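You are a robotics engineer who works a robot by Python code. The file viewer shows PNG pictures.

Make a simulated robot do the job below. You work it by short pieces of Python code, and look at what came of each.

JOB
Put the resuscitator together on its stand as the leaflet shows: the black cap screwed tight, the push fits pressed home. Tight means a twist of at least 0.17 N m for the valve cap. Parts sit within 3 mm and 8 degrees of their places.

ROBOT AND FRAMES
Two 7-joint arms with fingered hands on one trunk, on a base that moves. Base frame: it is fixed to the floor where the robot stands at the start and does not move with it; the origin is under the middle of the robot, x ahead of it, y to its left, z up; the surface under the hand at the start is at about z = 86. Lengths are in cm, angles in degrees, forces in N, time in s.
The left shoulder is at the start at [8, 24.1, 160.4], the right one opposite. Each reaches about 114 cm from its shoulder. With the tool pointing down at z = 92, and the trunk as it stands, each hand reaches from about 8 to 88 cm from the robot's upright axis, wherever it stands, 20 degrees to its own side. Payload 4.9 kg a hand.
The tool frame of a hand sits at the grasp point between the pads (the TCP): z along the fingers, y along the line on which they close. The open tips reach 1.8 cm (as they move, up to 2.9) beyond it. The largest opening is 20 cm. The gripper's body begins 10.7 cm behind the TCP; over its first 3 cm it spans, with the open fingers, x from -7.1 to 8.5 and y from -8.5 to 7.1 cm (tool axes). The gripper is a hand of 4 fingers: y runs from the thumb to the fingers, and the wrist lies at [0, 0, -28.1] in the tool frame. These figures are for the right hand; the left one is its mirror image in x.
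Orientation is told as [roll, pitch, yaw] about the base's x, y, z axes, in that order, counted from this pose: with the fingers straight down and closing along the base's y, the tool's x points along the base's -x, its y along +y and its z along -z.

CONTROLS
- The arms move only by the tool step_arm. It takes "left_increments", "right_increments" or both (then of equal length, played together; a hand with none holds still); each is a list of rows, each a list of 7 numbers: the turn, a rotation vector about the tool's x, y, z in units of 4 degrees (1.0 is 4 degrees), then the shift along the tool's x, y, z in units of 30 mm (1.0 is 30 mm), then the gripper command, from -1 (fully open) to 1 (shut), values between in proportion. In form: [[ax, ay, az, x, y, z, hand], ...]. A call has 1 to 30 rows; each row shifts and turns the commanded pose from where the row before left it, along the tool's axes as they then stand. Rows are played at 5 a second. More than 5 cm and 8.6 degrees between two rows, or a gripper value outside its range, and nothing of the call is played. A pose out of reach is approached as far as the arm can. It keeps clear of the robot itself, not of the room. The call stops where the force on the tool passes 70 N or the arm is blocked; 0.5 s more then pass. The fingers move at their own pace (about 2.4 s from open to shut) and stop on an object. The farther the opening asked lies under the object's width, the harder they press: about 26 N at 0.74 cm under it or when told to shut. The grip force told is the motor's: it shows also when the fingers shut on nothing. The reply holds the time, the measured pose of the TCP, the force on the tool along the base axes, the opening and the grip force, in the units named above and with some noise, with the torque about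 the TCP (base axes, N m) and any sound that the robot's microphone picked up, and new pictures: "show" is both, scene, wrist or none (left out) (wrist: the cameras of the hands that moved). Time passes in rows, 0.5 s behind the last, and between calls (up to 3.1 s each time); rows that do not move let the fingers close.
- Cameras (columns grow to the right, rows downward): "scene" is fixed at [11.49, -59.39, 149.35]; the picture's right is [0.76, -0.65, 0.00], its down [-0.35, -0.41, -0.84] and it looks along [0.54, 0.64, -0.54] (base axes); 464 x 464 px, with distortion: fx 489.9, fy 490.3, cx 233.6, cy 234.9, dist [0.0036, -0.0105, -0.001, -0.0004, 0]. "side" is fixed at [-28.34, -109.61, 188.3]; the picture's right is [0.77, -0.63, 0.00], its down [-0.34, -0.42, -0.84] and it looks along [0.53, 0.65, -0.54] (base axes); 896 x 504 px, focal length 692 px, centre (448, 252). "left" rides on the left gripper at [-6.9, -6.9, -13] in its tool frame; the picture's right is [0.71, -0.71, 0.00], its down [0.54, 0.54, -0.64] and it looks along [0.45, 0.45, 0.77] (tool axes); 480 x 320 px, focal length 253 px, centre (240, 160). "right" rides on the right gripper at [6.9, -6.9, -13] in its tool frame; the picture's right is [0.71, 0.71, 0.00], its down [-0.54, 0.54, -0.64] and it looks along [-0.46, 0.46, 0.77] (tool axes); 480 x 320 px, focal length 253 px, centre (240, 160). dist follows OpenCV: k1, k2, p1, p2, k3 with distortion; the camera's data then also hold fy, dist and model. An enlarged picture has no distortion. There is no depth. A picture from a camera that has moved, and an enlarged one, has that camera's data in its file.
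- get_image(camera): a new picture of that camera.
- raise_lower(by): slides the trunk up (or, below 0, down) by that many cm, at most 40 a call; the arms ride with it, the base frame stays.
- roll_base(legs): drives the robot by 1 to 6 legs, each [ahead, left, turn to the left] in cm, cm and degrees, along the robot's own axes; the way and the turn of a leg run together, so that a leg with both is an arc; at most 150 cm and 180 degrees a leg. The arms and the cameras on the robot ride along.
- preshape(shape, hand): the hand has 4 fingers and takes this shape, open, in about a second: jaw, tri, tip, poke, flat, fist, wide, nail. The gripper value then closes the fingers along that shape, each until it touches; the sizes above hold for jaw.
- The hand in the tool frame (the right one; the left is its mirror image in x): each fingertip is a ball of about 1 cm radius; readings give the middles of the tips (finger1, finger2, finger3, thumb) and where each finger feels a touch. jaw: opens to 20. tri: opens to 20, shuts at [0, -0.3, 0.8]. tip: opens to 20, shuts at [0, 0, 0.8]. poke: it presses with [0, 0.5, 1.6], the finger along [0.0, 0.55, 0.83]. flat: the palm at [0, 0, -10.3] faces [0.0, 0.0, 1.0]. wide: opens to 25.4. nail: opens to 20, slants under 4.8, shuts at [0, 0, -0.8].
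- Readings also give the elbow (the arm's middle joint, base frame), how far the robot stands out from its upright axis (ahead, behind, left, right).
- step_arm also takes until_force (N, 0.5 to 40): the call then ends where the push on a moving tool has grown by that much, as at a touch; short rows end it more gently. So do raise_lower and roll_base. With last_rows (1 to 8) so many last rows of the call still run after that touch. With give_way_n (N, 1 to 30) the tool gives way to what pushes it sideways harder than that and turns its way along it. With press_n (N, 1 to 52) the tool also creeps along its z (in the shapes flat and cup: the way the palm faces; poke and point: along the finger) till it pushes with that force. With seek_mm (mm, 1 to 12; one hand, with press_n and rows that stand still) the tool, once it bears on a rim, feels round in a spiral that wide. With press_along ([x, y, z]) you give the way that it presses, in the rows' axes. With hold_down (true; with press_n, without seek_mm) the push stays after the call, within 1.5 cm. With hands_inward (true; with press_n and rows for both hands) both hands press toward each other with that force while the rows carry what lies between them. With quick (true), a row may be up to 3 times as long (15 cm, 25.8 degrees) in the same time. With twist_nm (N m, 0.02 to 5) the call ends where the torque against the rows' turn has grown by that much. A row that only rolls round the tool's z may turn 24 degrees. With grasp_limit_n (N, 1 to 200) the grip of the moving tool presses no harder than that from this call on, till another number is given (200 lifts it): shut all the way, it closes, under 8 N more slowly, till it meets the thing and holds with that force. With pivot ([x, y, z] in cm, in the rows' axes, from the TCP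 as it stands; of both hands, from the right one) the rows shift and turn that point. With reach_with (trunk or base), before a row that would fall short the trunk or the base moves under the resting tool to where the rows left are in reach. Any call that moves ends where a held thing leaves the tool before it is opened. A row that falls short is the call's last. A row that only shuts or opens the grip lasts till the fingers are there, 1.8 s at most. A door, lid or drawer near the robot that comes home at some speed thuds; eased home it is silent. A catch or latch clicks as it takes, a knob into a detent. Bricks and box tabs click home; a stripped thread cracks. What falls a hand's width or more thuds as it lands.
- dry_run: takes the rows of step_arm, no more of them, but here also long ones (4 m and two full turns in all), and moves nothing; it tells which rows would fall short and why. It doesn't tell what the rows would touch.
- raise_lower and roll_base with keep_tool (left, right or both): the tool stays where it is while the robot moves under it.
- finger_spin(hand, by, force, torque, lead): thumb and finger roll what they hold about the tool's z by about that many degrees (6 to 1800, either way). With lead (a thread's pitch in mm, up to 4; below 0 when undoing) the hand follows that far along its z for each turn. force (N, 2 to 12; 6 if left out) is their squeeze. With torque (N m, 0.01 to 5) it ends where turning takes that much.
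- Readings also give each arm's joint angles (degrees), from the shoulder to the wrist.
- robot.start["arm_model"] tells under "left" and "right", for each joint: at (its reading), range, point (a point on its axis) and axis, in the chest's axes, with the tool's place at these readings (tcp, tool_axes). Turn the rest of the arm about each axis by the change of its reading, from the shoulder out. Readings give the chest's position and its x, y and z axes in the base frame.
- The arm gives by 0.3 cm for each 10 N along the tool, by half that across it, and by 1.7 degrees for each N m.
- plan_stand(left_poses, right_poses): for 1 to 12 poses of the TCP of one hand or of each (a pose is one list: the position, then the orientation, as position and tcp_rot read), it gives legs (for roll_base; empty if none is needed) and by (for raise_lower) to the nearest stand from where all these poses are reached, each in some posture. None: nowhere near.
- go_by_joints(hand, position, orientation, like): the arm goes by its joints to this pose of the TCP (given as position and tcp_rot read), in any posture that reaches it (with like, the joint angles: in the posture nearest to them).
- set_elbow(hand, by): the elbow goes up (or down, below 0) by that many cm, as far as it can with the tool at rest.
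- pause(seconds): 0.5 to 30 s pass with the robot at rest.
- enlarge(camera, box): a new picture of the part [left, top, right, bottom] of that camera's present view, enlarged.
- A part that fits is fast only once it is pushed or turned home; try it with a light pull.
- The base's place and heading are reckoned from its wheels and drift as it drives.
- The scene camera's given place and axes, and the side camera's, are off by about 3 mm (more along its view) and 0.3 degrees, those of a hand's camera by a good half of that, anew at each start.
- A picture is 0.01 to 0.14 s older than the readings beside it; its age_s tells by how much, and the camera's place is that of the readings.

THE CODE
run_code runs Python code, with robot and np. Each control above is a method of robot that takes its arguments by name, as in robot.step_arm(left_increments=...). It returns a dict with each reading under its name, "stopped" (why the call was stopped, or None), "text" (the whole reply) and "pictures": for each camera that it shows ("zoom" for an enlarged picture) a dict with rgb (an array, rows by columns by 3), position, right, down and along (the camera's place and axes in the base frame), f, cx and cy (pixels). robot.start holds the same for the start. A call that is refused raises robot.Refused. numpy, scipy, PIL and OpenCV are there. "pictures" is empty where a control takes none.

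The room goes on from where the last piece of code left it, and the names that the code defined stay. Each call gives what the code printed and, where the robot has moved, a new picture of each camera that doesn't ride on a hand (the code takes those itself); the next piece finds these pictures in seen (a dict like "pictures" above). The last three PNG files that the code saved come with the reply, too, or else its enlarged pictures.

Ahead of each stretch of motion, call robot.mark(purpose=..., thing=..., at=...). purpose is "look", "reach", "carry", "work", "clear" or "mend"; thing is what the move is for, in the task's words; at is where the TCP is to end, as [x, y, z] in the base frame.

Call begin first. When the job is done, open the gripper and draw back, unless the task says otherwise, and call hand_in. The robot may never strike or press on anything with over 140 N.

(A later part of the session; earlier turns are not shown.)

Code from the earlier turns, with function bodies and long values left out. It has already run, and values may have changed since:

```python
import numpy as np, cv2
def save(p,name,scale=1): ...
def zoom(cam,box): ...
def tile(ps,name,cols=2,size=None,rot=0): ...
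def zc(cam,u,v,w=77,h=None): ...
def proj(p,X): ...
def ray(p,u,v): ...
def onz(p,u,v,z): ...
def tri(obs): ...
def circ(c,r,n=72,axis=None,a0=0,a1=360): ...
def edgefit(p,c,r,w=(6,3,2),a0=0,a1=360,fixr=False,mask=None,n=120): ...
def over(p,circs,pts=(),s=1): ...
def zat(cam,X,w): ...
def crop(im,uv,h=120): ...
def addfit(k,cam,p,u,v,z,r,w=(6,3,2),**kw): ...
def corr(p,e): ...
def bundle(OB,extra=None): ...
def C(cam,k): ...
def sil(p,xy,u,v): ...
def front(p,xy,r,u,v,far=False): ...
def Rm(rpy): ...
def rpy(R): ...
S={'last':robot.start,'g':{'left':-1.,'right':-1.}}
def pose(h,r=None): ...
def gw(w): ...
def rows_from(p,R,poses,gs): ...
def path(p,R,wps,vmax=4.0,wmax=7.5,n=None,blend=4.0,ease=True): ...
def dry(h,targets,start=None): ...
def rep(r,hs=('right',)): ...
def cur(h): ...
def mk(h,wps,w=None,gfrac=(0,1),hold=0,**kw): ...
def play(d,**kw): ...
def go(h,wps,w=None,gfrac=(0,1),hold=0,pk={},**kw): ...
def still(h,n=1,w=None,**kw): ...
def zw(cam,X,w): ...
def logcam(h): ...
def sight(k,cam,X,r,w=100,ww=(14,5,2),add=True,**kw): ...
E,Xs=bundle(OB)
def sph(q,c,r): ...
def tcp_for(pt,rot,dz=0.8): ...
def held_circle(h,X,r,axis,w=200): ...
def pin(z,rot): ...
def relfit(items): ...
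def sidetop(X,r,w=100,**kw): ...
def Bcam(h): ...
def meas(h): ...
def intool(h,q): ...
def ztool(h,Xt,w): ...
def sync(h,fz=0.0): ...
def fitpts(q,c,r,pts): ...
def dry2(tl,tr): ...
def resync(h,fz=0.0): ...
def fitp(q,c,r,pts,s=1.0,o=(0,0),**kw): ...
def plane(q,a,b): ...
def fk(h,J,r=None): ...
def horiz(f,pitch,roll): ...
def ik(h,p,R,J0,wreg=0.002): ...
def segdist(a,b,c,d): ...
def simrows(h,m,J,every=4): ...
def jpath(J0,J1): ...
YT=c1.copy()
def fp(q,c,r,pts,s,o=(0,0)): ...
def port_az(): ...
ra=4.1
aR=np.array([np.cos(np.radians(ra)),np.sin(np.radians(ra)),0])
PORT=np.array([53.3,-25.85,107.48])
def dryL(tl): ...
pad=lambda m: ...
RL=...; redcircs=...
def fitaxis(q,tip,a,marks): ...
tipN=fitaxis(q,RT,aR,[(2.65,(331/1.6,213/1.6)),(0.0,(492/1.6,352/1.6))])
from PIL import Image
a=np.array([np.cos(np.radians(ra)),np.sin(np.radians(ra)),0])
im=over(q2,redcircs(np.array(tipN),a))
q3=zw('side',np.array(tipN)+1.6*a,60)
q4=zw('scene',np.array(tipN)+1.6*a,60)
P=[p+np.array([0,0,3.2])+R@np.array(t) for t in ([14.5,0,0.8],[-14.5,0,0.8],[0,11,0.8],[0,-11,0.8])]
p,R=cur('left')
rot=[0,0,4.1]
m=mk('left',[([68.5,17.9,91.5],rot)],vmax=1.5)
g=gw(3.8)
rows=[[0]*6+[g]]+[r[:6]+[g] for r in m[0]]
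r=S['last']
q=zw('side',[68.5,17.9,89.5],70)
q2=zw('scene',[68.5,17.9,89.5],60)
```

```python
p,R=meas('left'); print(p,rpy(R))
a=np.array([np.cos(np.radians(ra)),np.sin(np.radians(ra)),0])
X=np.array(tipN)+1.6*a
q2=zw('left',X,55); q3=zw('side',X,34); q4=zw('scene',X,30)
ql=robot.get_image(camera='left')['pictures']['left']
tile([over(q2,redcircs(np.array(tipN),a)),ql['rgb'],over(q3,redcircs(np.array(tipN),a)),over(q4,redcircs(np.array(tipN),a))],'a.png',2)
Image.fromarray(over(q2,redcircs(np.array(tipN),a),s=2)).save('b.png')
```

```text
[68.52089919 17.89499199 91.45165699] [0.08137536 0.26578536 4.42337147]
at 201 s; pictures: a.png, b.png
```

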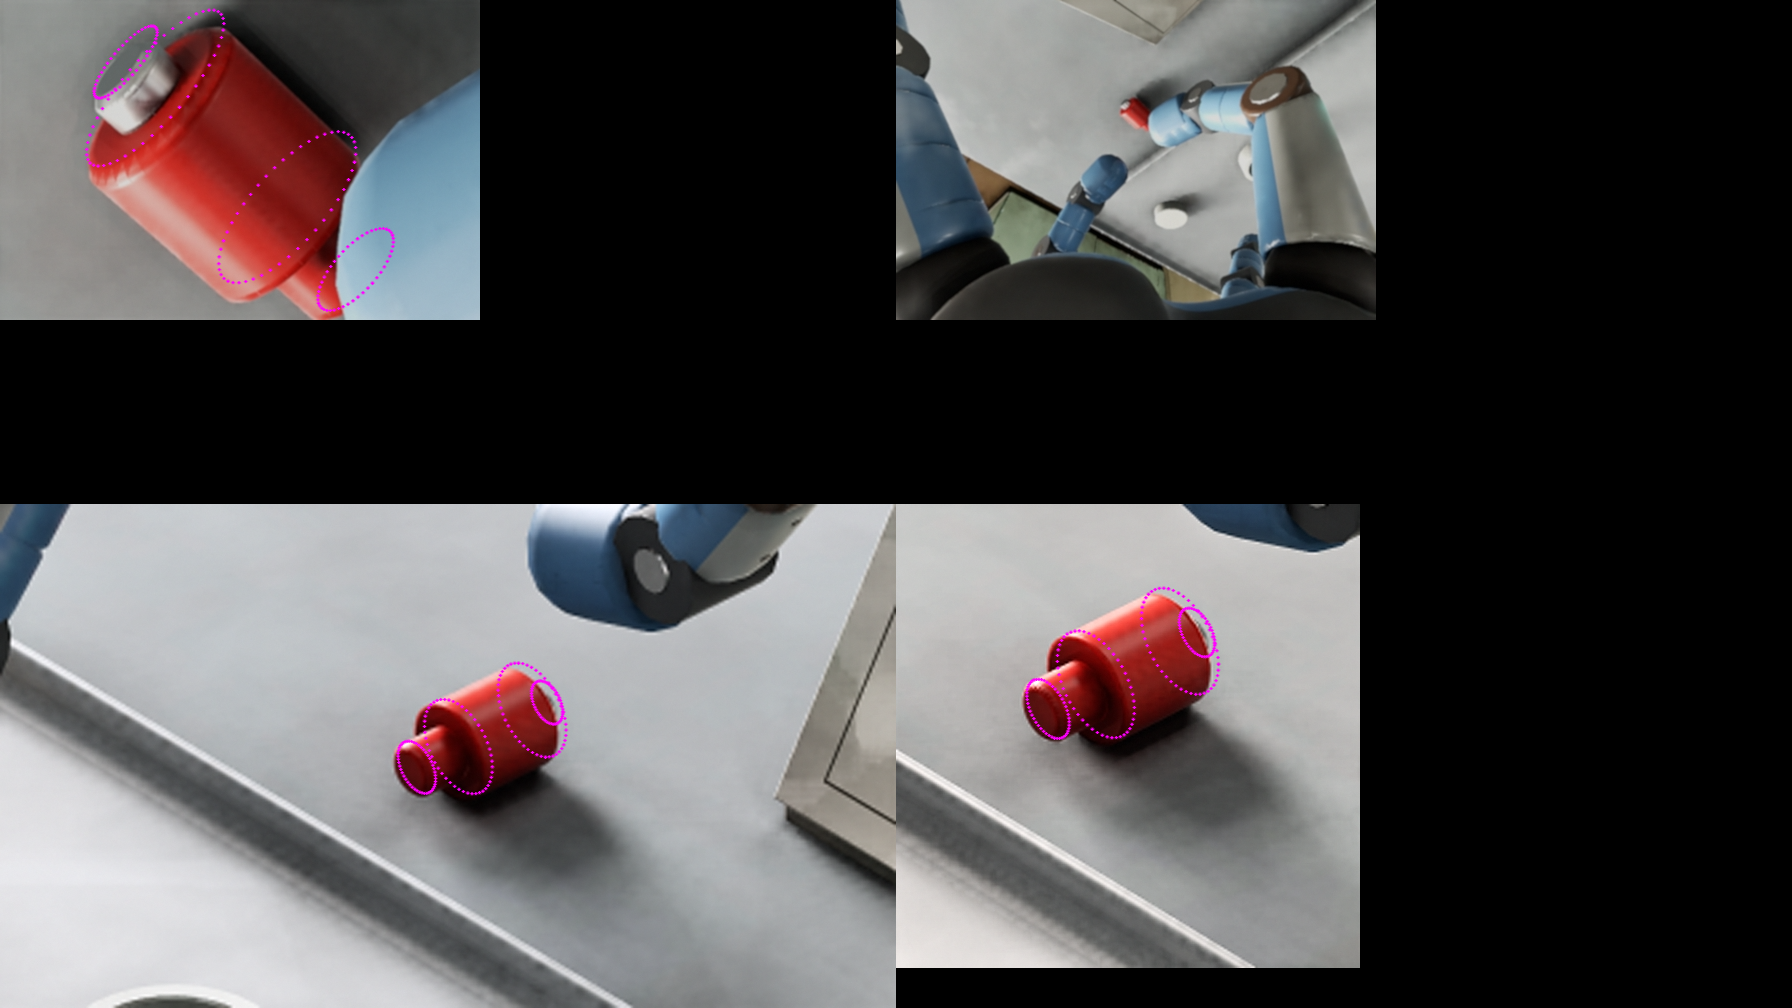

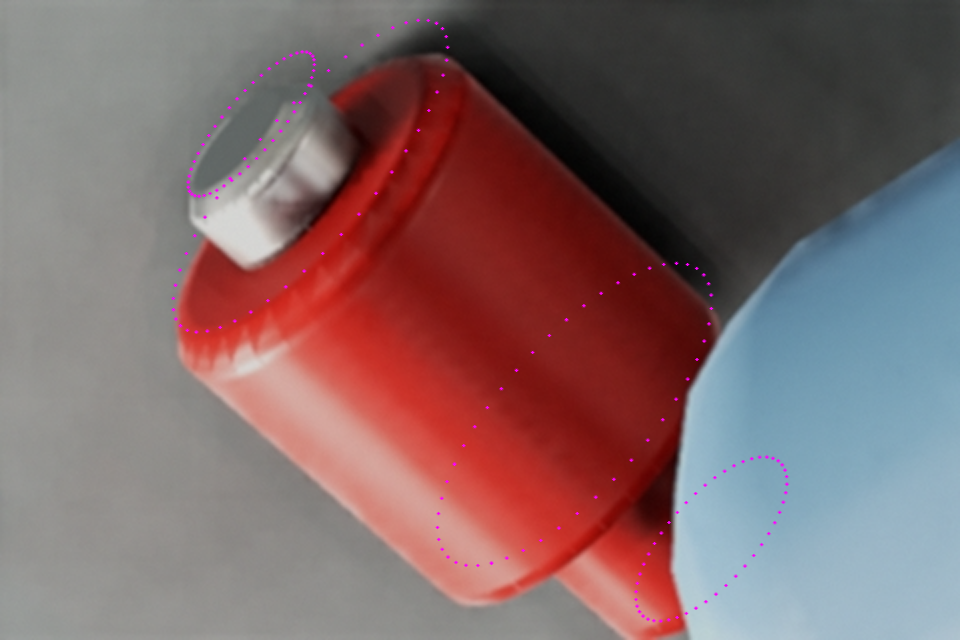

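```python
qs=corr(seen['scene'],E['scene'])
print('disc',onz(qs,148,243,87.4),'ring',onz(qs,181,259,87.8))
tipN=np.array([66.64,17.85,86.95])
G=tipN+1.9*a
robot.mark(purpose='mend',thing='red relief valve',at=[G[0],G[1],86.5])
r=go('left',[([G[0],G[1],89.5],rot),([G[0],G[1],87.2],rot)],pk=dict(vmax=1.5),until_force=2.5)
p,R=meas('left'); print(p,rpy(R))
X=np.array(tipN)+1.6*a
q2=zw('left',X,70); q3=zw('side',X,50); q4=zw('scene',X,40)
ql=robot.get_image(camera='left')['pictures']['left']
tile([q2,ql['rgb'],q3,q4],'a.png',2)
```

```text
disc [55.82746531 22.63920395 87.4       ] ring [57.62168156 12.33544357 87.8       ]
t 203.6 stopped: None
left [68.64, 17.9, 87.12] [-0.1, 0.2, 4.3] F [0.5, 0.0, -0.1] T [-0.02, -0.02, 0.0] w 2.9 gf 0.0
  tips [[-14.58, 0.05, -1.31], [0.03, 2.42, -0.77], [14.37, 0.05, -1.12], [-0.02, -2.42, -0.81]] J [-49.0, 43.9, 88.4, 70.4, -45.2, -77.2, 68.2]
  | left joints allow a turn about the tool's z of: [260.0, -110.0]
[68.58940177 17.92388058 87.10561469] [0.00906132 0.20449809 4.39152296]
at 204 s; pictures: scene, side, a.png
```

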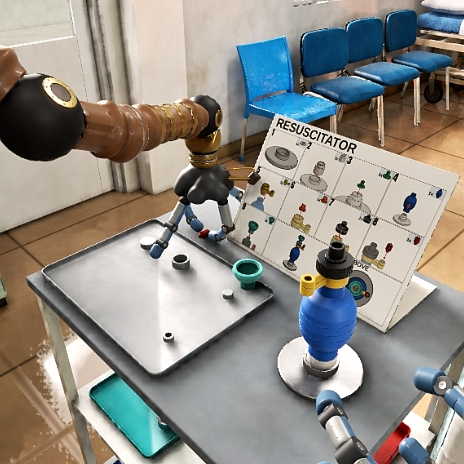

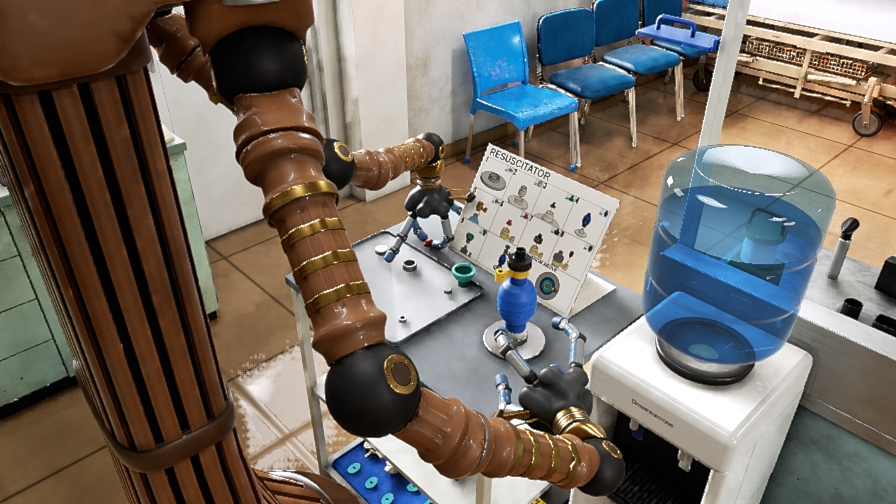

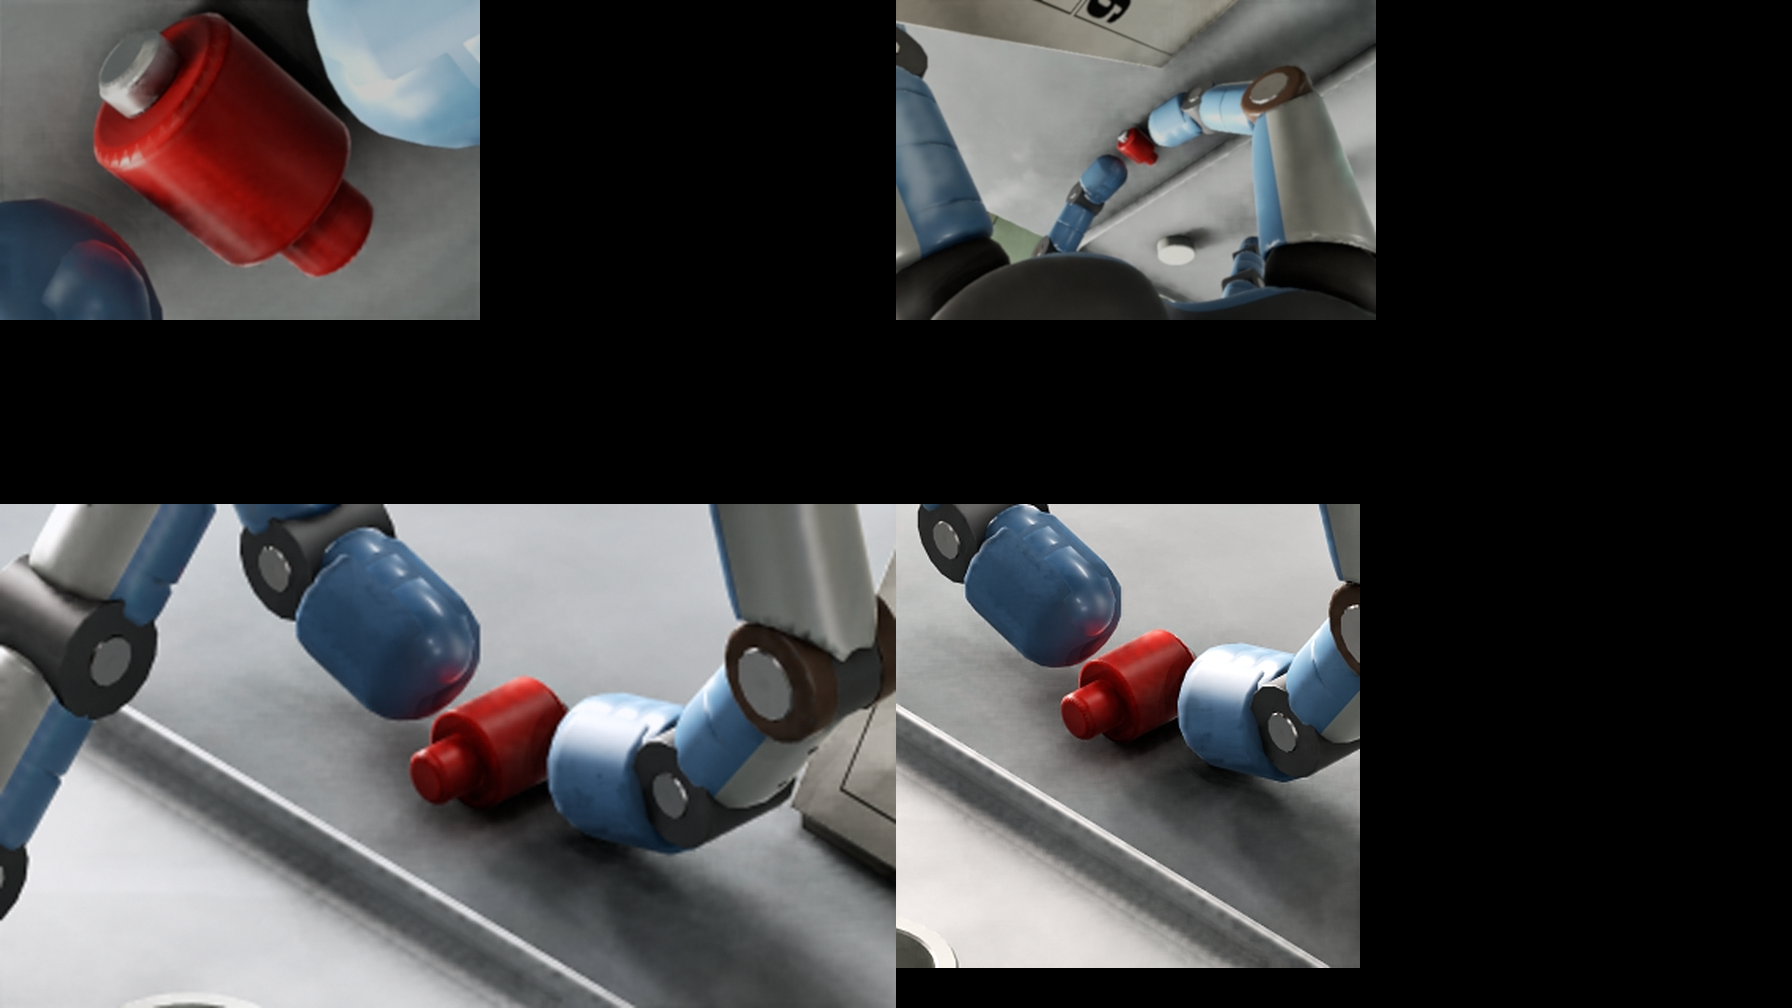

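```python
r=go('left',[([G[0]-0.03,G[1],86.0],rot)],pk=dict(n=6,ease=False),until_force=2.5)
p,R=meas('left'); print(p,rpy(R))
q2=zw('left',X,70); q3=zw('side',X,50); q4=zw('scene',X,40); q5=zw('scene',[55,17,87],60)
tile([q2,q5,q3,q4],'a.png',2)
```

```text
t 205.3 stopped: stopped in row 6 (left hand): the force on the tool changed by as much as was asked; the commanded pose now lies on the row's line, as far along as the tool got
left [68.58, 18.02, 86.24] [-0.1, 0.1, 4.3] F [-0.6, 0.0, 0.2] T [-0.01, 0.01, -0.04] w 2.96 gf 0.0
  tips [[-14.58, 0.05, -1.31], [0.03, 2.42, -0.77], [14.37, 0.05, -1.12], [-0.02, -2.42, -0.81]] J [-48.4, 43.5, 88.3, 69.0, -45.0, -76.2, 68.6]
  | left joints allow a turn about the tool's z of: [260.0, -110.0]
  | stopped in row 6 (left hand): the force on the tool changed by as much as was asked; the commanded pose now lies on the row's line, as far along as the tool got
[68.60015816 17.88040567 86.29753082] [0.06089239 0.16885395 4.3587249 ]
at 205 s; pictures: scene, side, a.png
```

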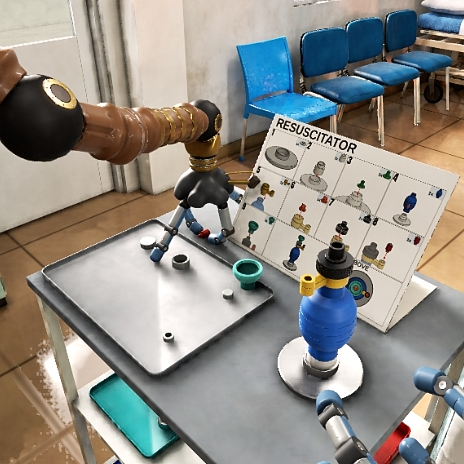

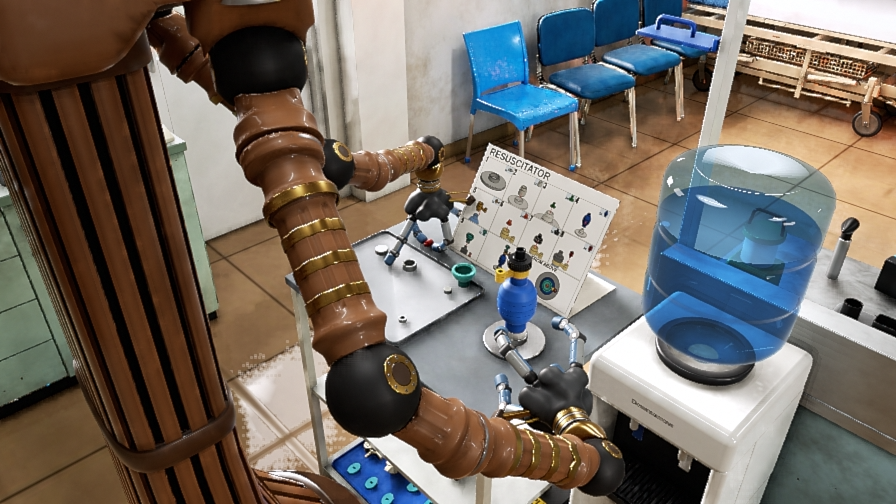

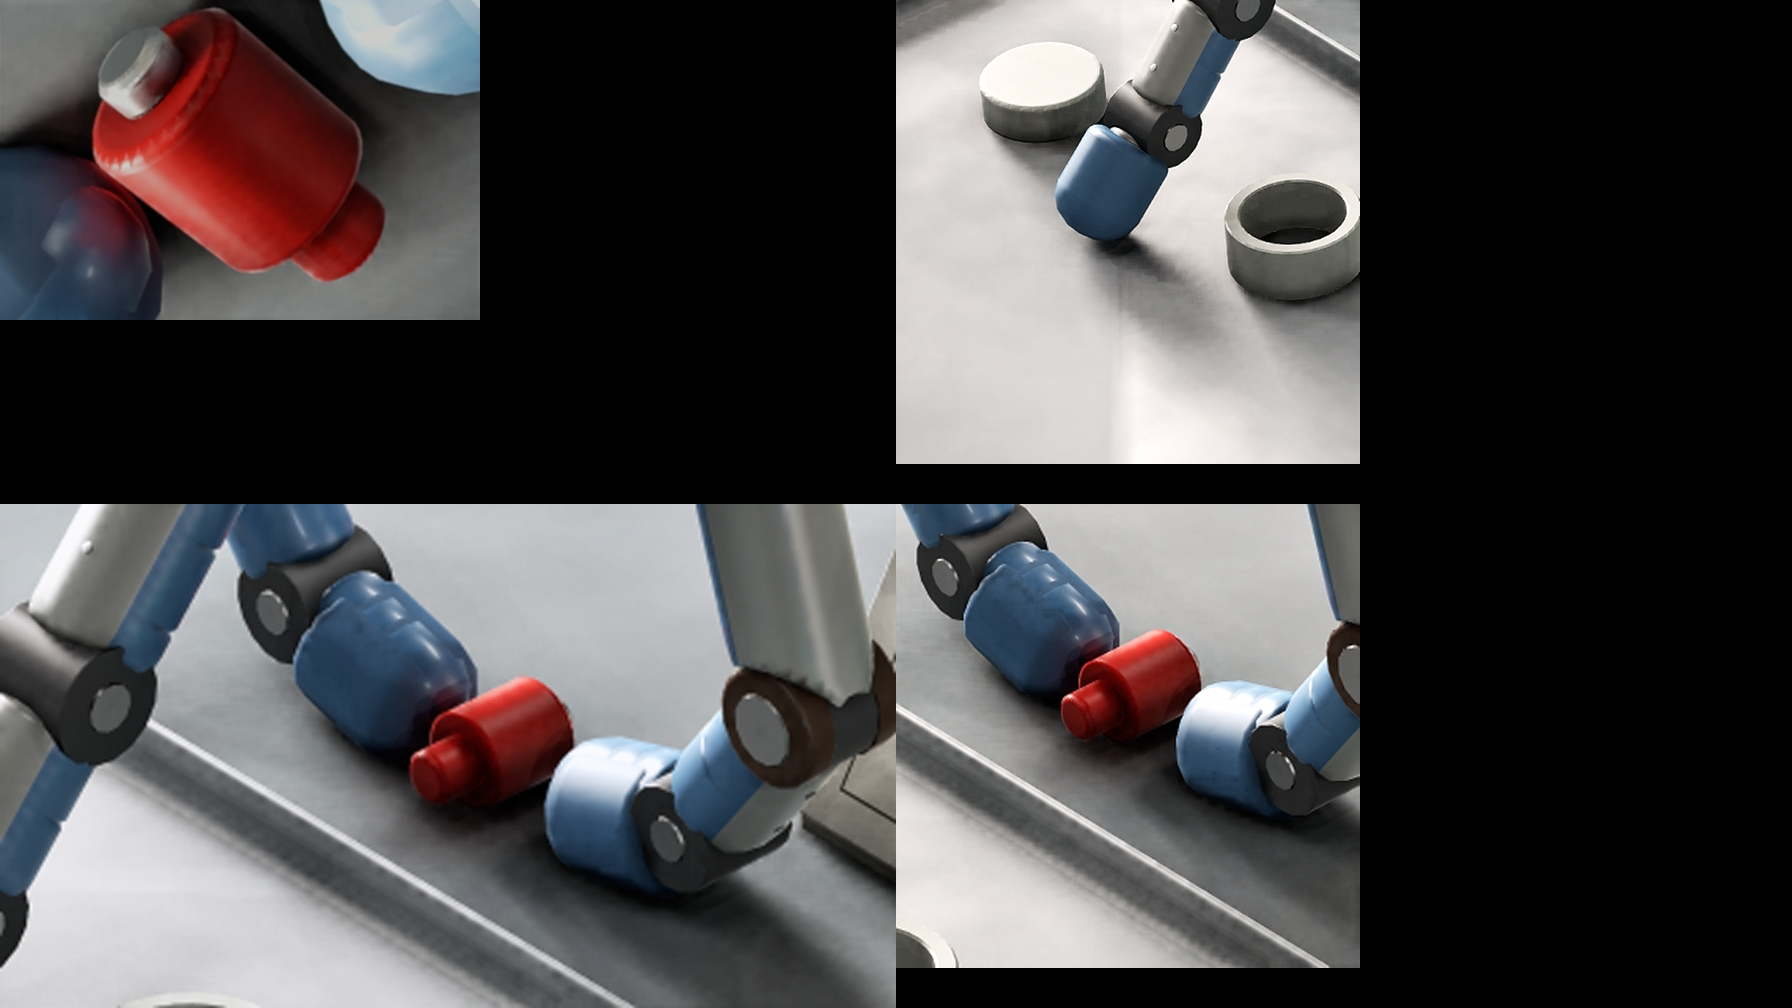

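```python
resync('left')
r=still('left',3,w=0,grasp_limit_n=6)
print(r['left_touch'])
p,R=meas('left'); print(p,rpy(R))
q2=ztool('left',[0.3,0,-0.7],70); q3=zw('side',X,50); q4=zw('scene',X,40); q5=zw('scene',[55,17,87],60)
tile([q2,q5,q3,q4],'a.png',2); Qg=q2
```

```text
t 207.0 stopped: None
left [68.48, 17.92, 86.4] [0.1, 0.8, 4.3] F [-1.4, -0.5, 9.9] T [-0.04, 0.59, 0.0] w 1.56 gf 6.3
  tips [[-13.31, -0.02, -0.55], [0.0, 1.77, -0.82], [13.56, -0.03, -0.52], [-0.03, -1.63, -0.9]] J [-48.1, 43.7, 88.0, 68.8, -45.4, -76.7, 68.8]
  | left_mean force: [-1.1, 0.15, 3.0]
  | left_touch: [[-13.34, 0.06, 0.42], [-0.01, 0.95, -0.83], [13.62, -0.01, 0.17], [-0.07, -0.89, -0.92]]
  | right_mean force: [0.13, 0.03, 0.11]
  | left joints allow a turn about the tool's z of: [260.0, -110.0]
[[-13.34, 0.06, 0.42], [-0.01, 0.95, -0.83], [13.62, -0.01, 0.17], [-0.07, -0.89, -0.92]]
[68.51087139 17.80368268 86.47661516] [0.0202168  0.61439758 4.35822229]
at 207 s; pictures: scene, side, a.png
```

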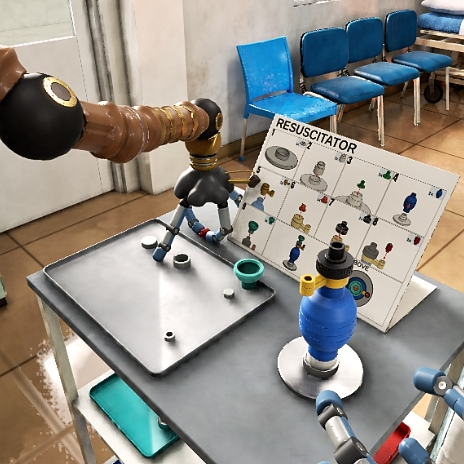

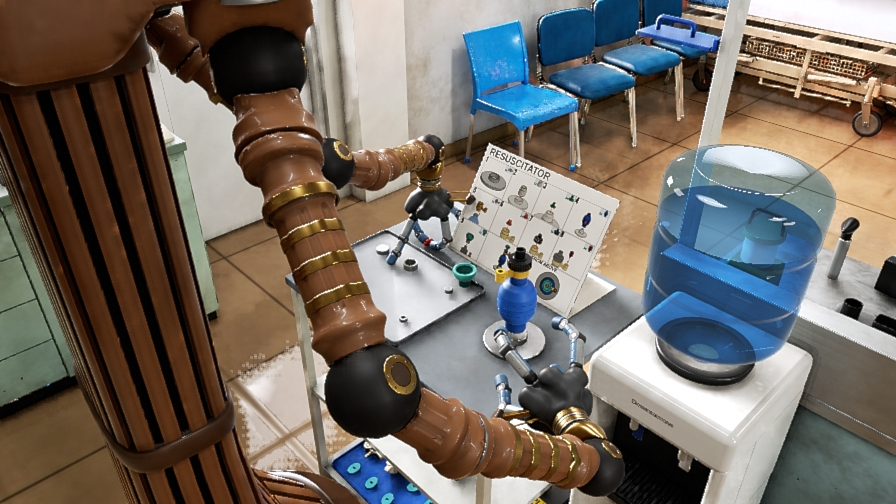

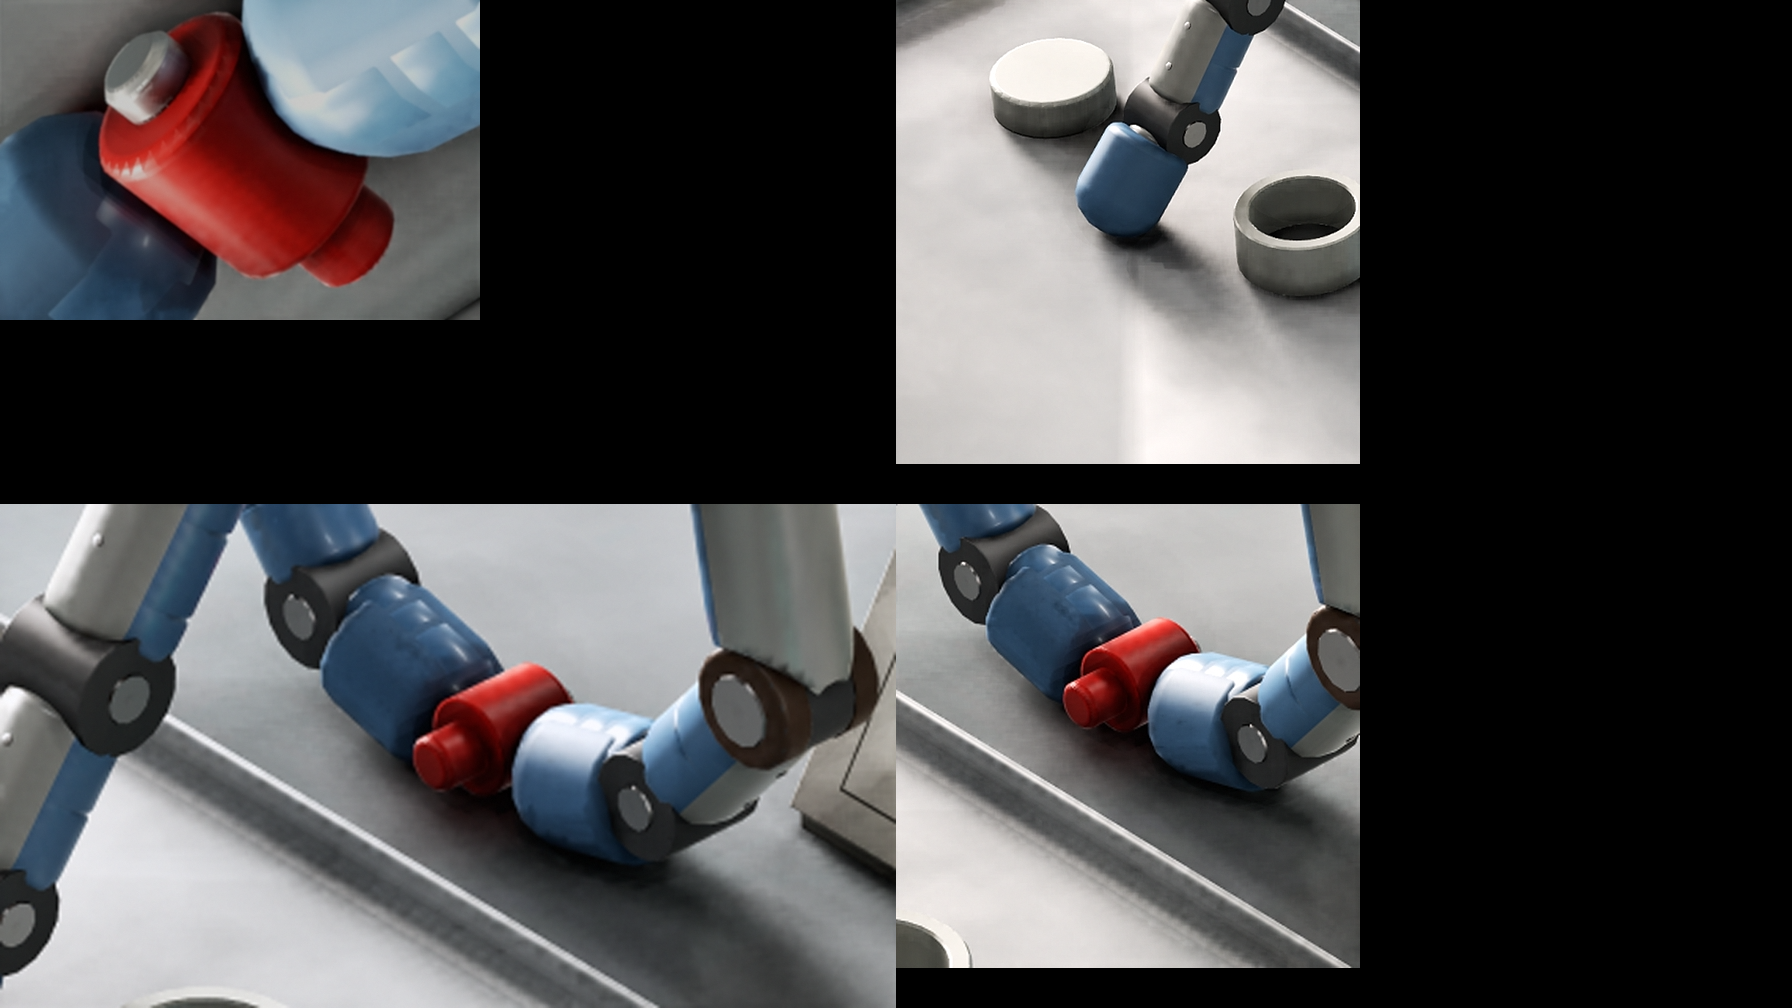

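```python
p,R=cur('left')
robot.mark(purpose='carry',thing='red relief valve',at=[p[0],p[1],91.0])
r=go('left',[([p[0],p[1],91.0],R)],pk=dict(vmax=0.9))
print(r['left_touch'])
q2=ztool('left',[0.3,0,-0.7],70); pm,Rm_=meas('left'); Xr=pm+Rm_@np.array([0.3,0,-0.75])
q3=zw('side',Xr,50); q4=zw('scene',Xr,40)
tile([q2,Qg,q3,q4],'a.png',2); Qg2=q2
```

```text
t 208.8 stopped: None
left [68.55, 17.87, 90.91] [0.0, -0.4, 4.4] F [0.1, 0.2, 1.0] T [0.01, 0.03, -0.01] w 1.56 gf 5.6
  tips [[-11.69, 0.05, 0.58], [0.0, 1.77, -0.82], [12.67, 0.04, 0.21], [-0.03, -1.63, -0.9]] J [-51.6, 44.6, 88.1, 76.7, -44.8, -81.4, 66.7]
  | left_touch: [-, [-0.02, 0.88, -0.84], -, [0.06, -0.98, -0.9]]
  | left joints allow a turn about the tool's z of: [260.0, -120.0]
[None, [-0.02, 0.88, -0.84], None, [0.06, -0.98, -0.9]]
at 209 s; pictures: scene, side, a.png
```

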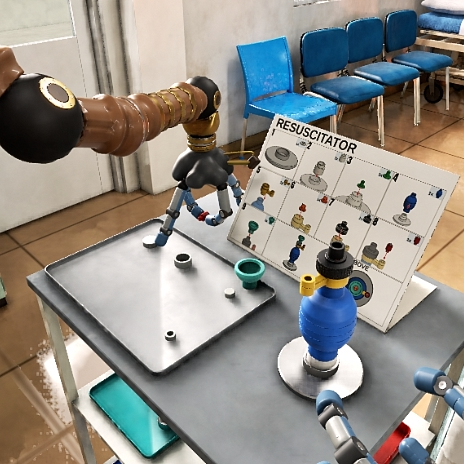

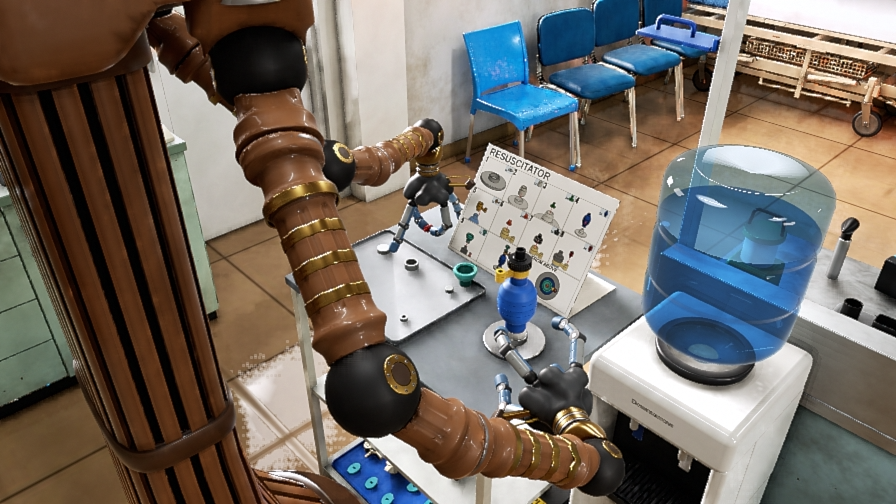

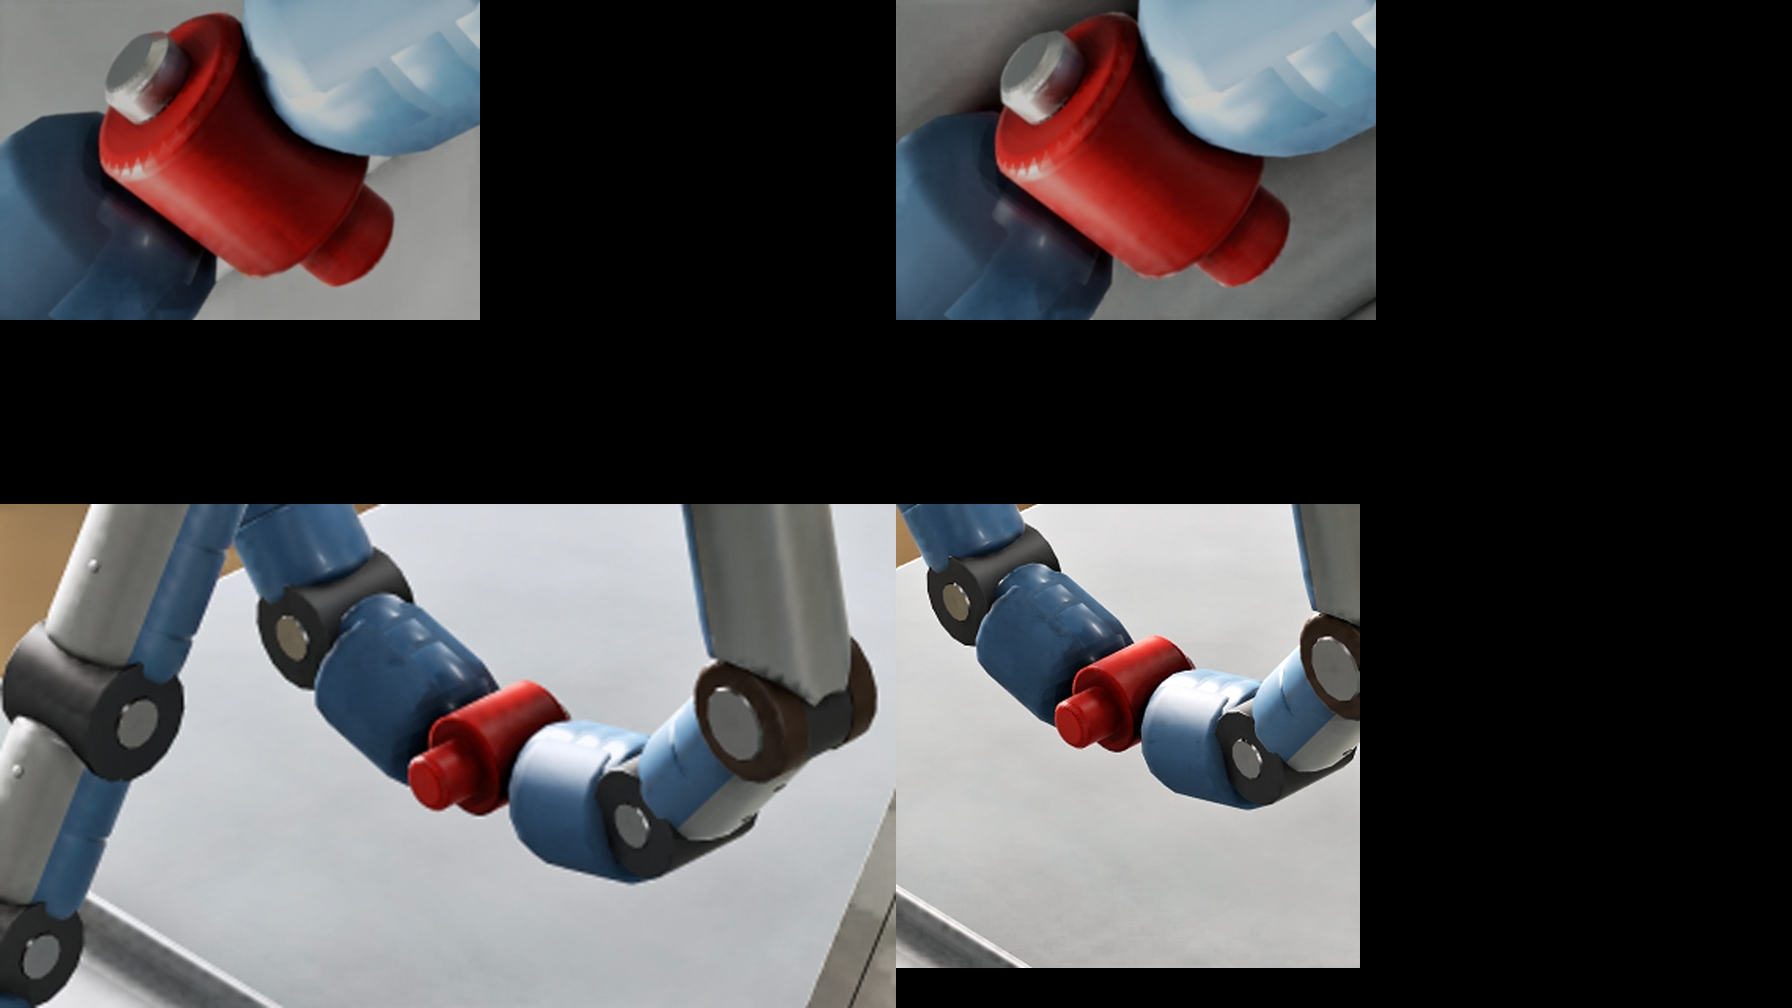

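```python
p,R=cur('left')
robot.mark(purpose='carry',thing='red relief valve',at=[p[0]-0.5,p[1],94.0])
r=go('left',[([p[0]-0.5,p[1],94.0],rot)],pk=dict(vmax=1.2),grasp_limit_n=3.5)
print(r['left_touch'])
q2=ztool('left',[0.3,0,-0.7],70)
tile([q2,Qg2],'a.png',2)
```

```text
t 210.5 stopped: None
left [68.03, 17.96, 93.79] [0.1, -0.3, 4.4] F [-0.7, 0.3, -0.1] T [0.01, 0.0, 0.0] w 1.4 gf 3.8
  tips [[-12.8, -0.04, 0.05], [0.0, 1.77, -0.82], [13.31, -0.08, -0.16], [-0.01, -1.65, -0.79]] J [-53.5, 45.2, 87.9, 81.6, -45.1, -85.1, 65.4]
  | left_touch: [-, [0.04, 0.85, -0.67], -, [0.03, -0.87, -0.82]]
  | left joints allow a turn about the tool's z of: [260.0, -120.0]
[None, [0.04, 0.85, -0.67], None, [0.03, -0.87, -0.82]]
at 210 s; pictures: scene, side, a.png
```

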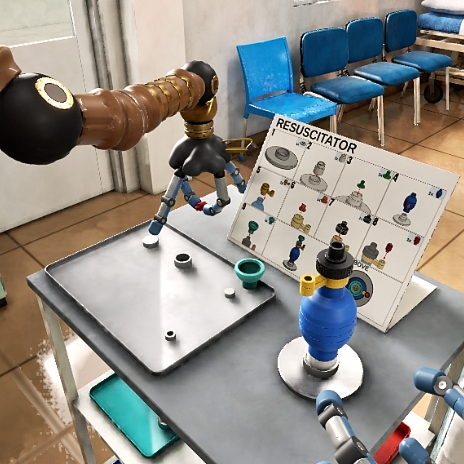

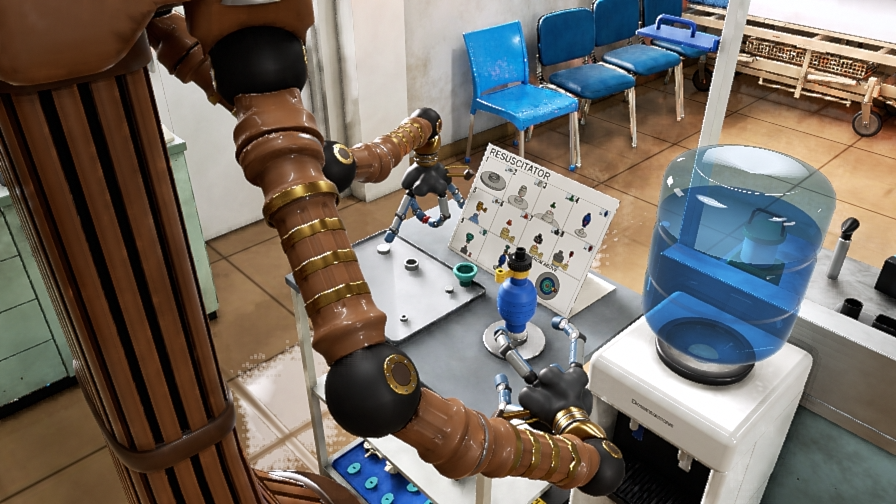

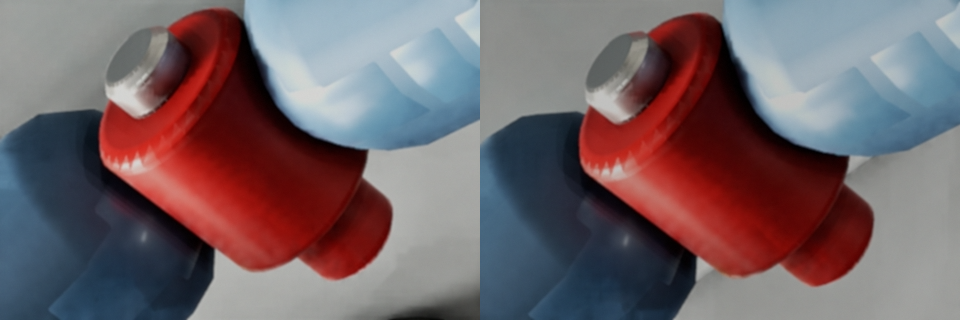

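```python
print(port_az()); print(PORT,YT)
C=np.array([58.55,-26.0])
prof=[(92,3.0),(93,3.4),(94,3.7),(95,3.95),(96,4.15),(97,4.25),(98,4.25),(99,4.2)]
q=zw('scene',[C[0],C[1],98],150); qr=zw('right',[C[0],C[1],101],230)
cs=[(np.array([C[0],C[1],z]),r_) for z,r_ in prof[::2]]+[(np.array(PORT),0.97)]
tile([over(q,cs,s=2),over(qr,cs,s=2)],'a.png',2)
```

```text
({'position': array([ 11.39646774, -59.36136526, 149.20700423]), 'right': array([ 0.76117545, -0.64848461, -0.00162704]), 'down': array([-0.35602838, -0.41573552, -0.83689364]), 'along': array([ 0.54207239,  0.63767604, -0.54732842]), 'f': 3247.4, 'cx': -261.5, 'cy': -93.5, 'age_s': 0.052, 'rgb': array([[[202, 192, 181],
        [200, 190, 180],
        [200, 190, 179],
        ...,
        [ 45,  45,  44],
        [ 46,  46,  45],
        [ 43,  42,  40]],

       [[208, 200, 189],
        [205, 197, 186],
        [205, 197, 186],
        ...,
        [ 42,  40,  39],
        [ 38,  37,  35],
        [ 39,  38,  35]],

       [[209, 202, 191],
        [208, 200, 189],
        [208, 200, 189],
        ...,
        [ 37,  35,  33],
        [ 38,  35,  34],
        [ 41,  38,  36]],

       ...,

       [[107, 108, 109],
        [111, 112, 114],
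        [112, 113, 115],
        ...,
        [ 65, 110, 186],
        [ 66, 111, 187],
        [ 64, 109, 187]],

       [[110, 110, 112],
        [113, 114, 116],
        [111, 113, 115],
        ...,
        [ 67, 112, 188],
        [ 66, 111, 188],
        [ 65, 109, 187]],

       [[112, 113, 115],
        [113, 115, 117],
        [115, 117, 119],
        ...,
        [ 67, 113, 189],
        [ 66, 111, 188],
        [ 66, 110, 189]]], shape=(464, 464, 3), dtype=uint8)}, array([ 53.40258806, -25.70018043, 107.48      ]), np.float64(0.5262750355423195), 0.24529076827402888)
[ 53.3  -25.85 107.48] [ 58.58697971 -25.96876378 108.1       ]
at 210 s; pictures: a.png
```

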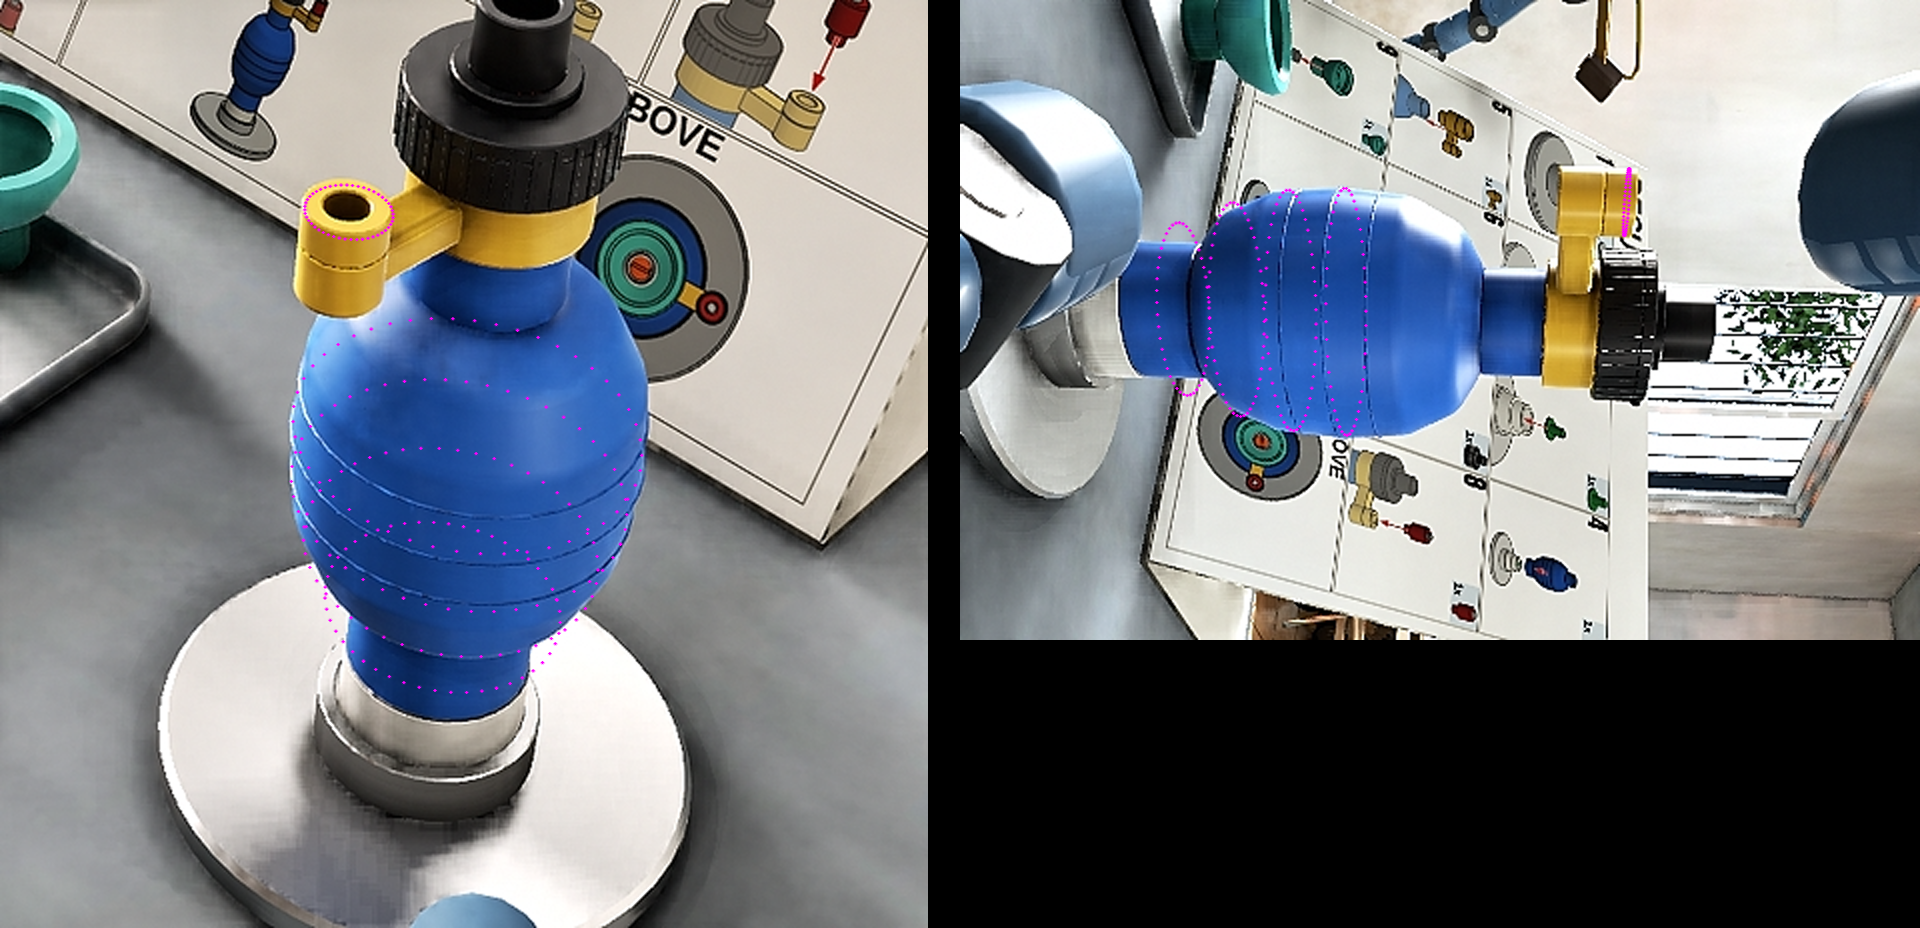

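```python
PORT=np.array([53.2,-25.88,107.7])
RI=[0,-87,-30]; Ri=Rm(RI); print(np.round(Ri,2))
RTIP=np.array([1.9,0.02,-0.75])   # plug tip in the tool frame
Hh=PORT+[0,0,0.8]-Ri@RTIP
PRE=Hh-2.0*Ri[:,2]+[0,0,0.5]
wps=[([65,18.5,101],[0,0,4]),([59,10,108],[0,-20,-45]),([50,-12,111.5],[0,-85,-50]),(PRE,RI)]
p,R=cur('left')
ps=path(p,R,[(np.array(a_,float),Rm(b_)) for a_,b_ in wps],vmax=3.5,wmax=7.0)
print(len(ps))
pts={'f1':([-12.8,0,0.05],1.2),'f3':([13.3,0,-0.16],1.1),'cam':([-6.9,-6.9,-13],2.5),'th':([0,-5.5,-4],1.3),'f2':([0,5.5,-4],1.3)}
def leaf(X):
    x0=71.3+(13.3-X[1])*2.6/41.5
    d=((x0+0.68*(X[2]-86.3))-X[0])/np.hypot(1,0.68)
    dy=max(0,X[1]-14.5); dz=max(0,X[2]-111.4)
    return np.sqrt(max(d,0)**2+dy**2+dz**2)
def colm(X):
    rr=np.interp(X[2],[86,92.5,93,94,96,98,100,102,103,105,108.5,108.6,111],[2.5,2.3,2.8,3.5,4.15,4.25,4.15,3.4,1.9,2.3,2.65,1.2,1.1])
    return np.hypot(max(0,X[2]-111),np.hypot(X[0]-58.55,X[1]+26)-rr)
for k,(t,rad) in pts.items():
    print(k,round(min(leaf(a_+b_@t)-rad for a_,b_ in ps),1),round(min(colm(a_+b_@t)-rad for a_,b_ in ps),1), round(colm(Hh+Ri@t)-rad,2))
print(dry('left',wps+[(Hh,RI),(Hh-[0,0,2],RI)]))
```

```text
[[-0.05  0.5   0.86]
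 [ 0.03  0.87 -0.5 ]
 [-1.    0.   -0.05]]
26
f1 3.2 12.4 11.29
f3 17.5 1.8 0.06
cam 6.4 18.6 16.7
th 8.2 10.3 8.85
f2 11.9 7.9 5.94
every row is in reach
left fingertips at the last pose, as now bent (base frame): [[54.2, -26.6, 121.3], [53.8, -24.4, 108.6], [52.9, -25.9, 95.3], [52.1, -27.4, 108.6]]
at 210 s; pictures: scene, side
```

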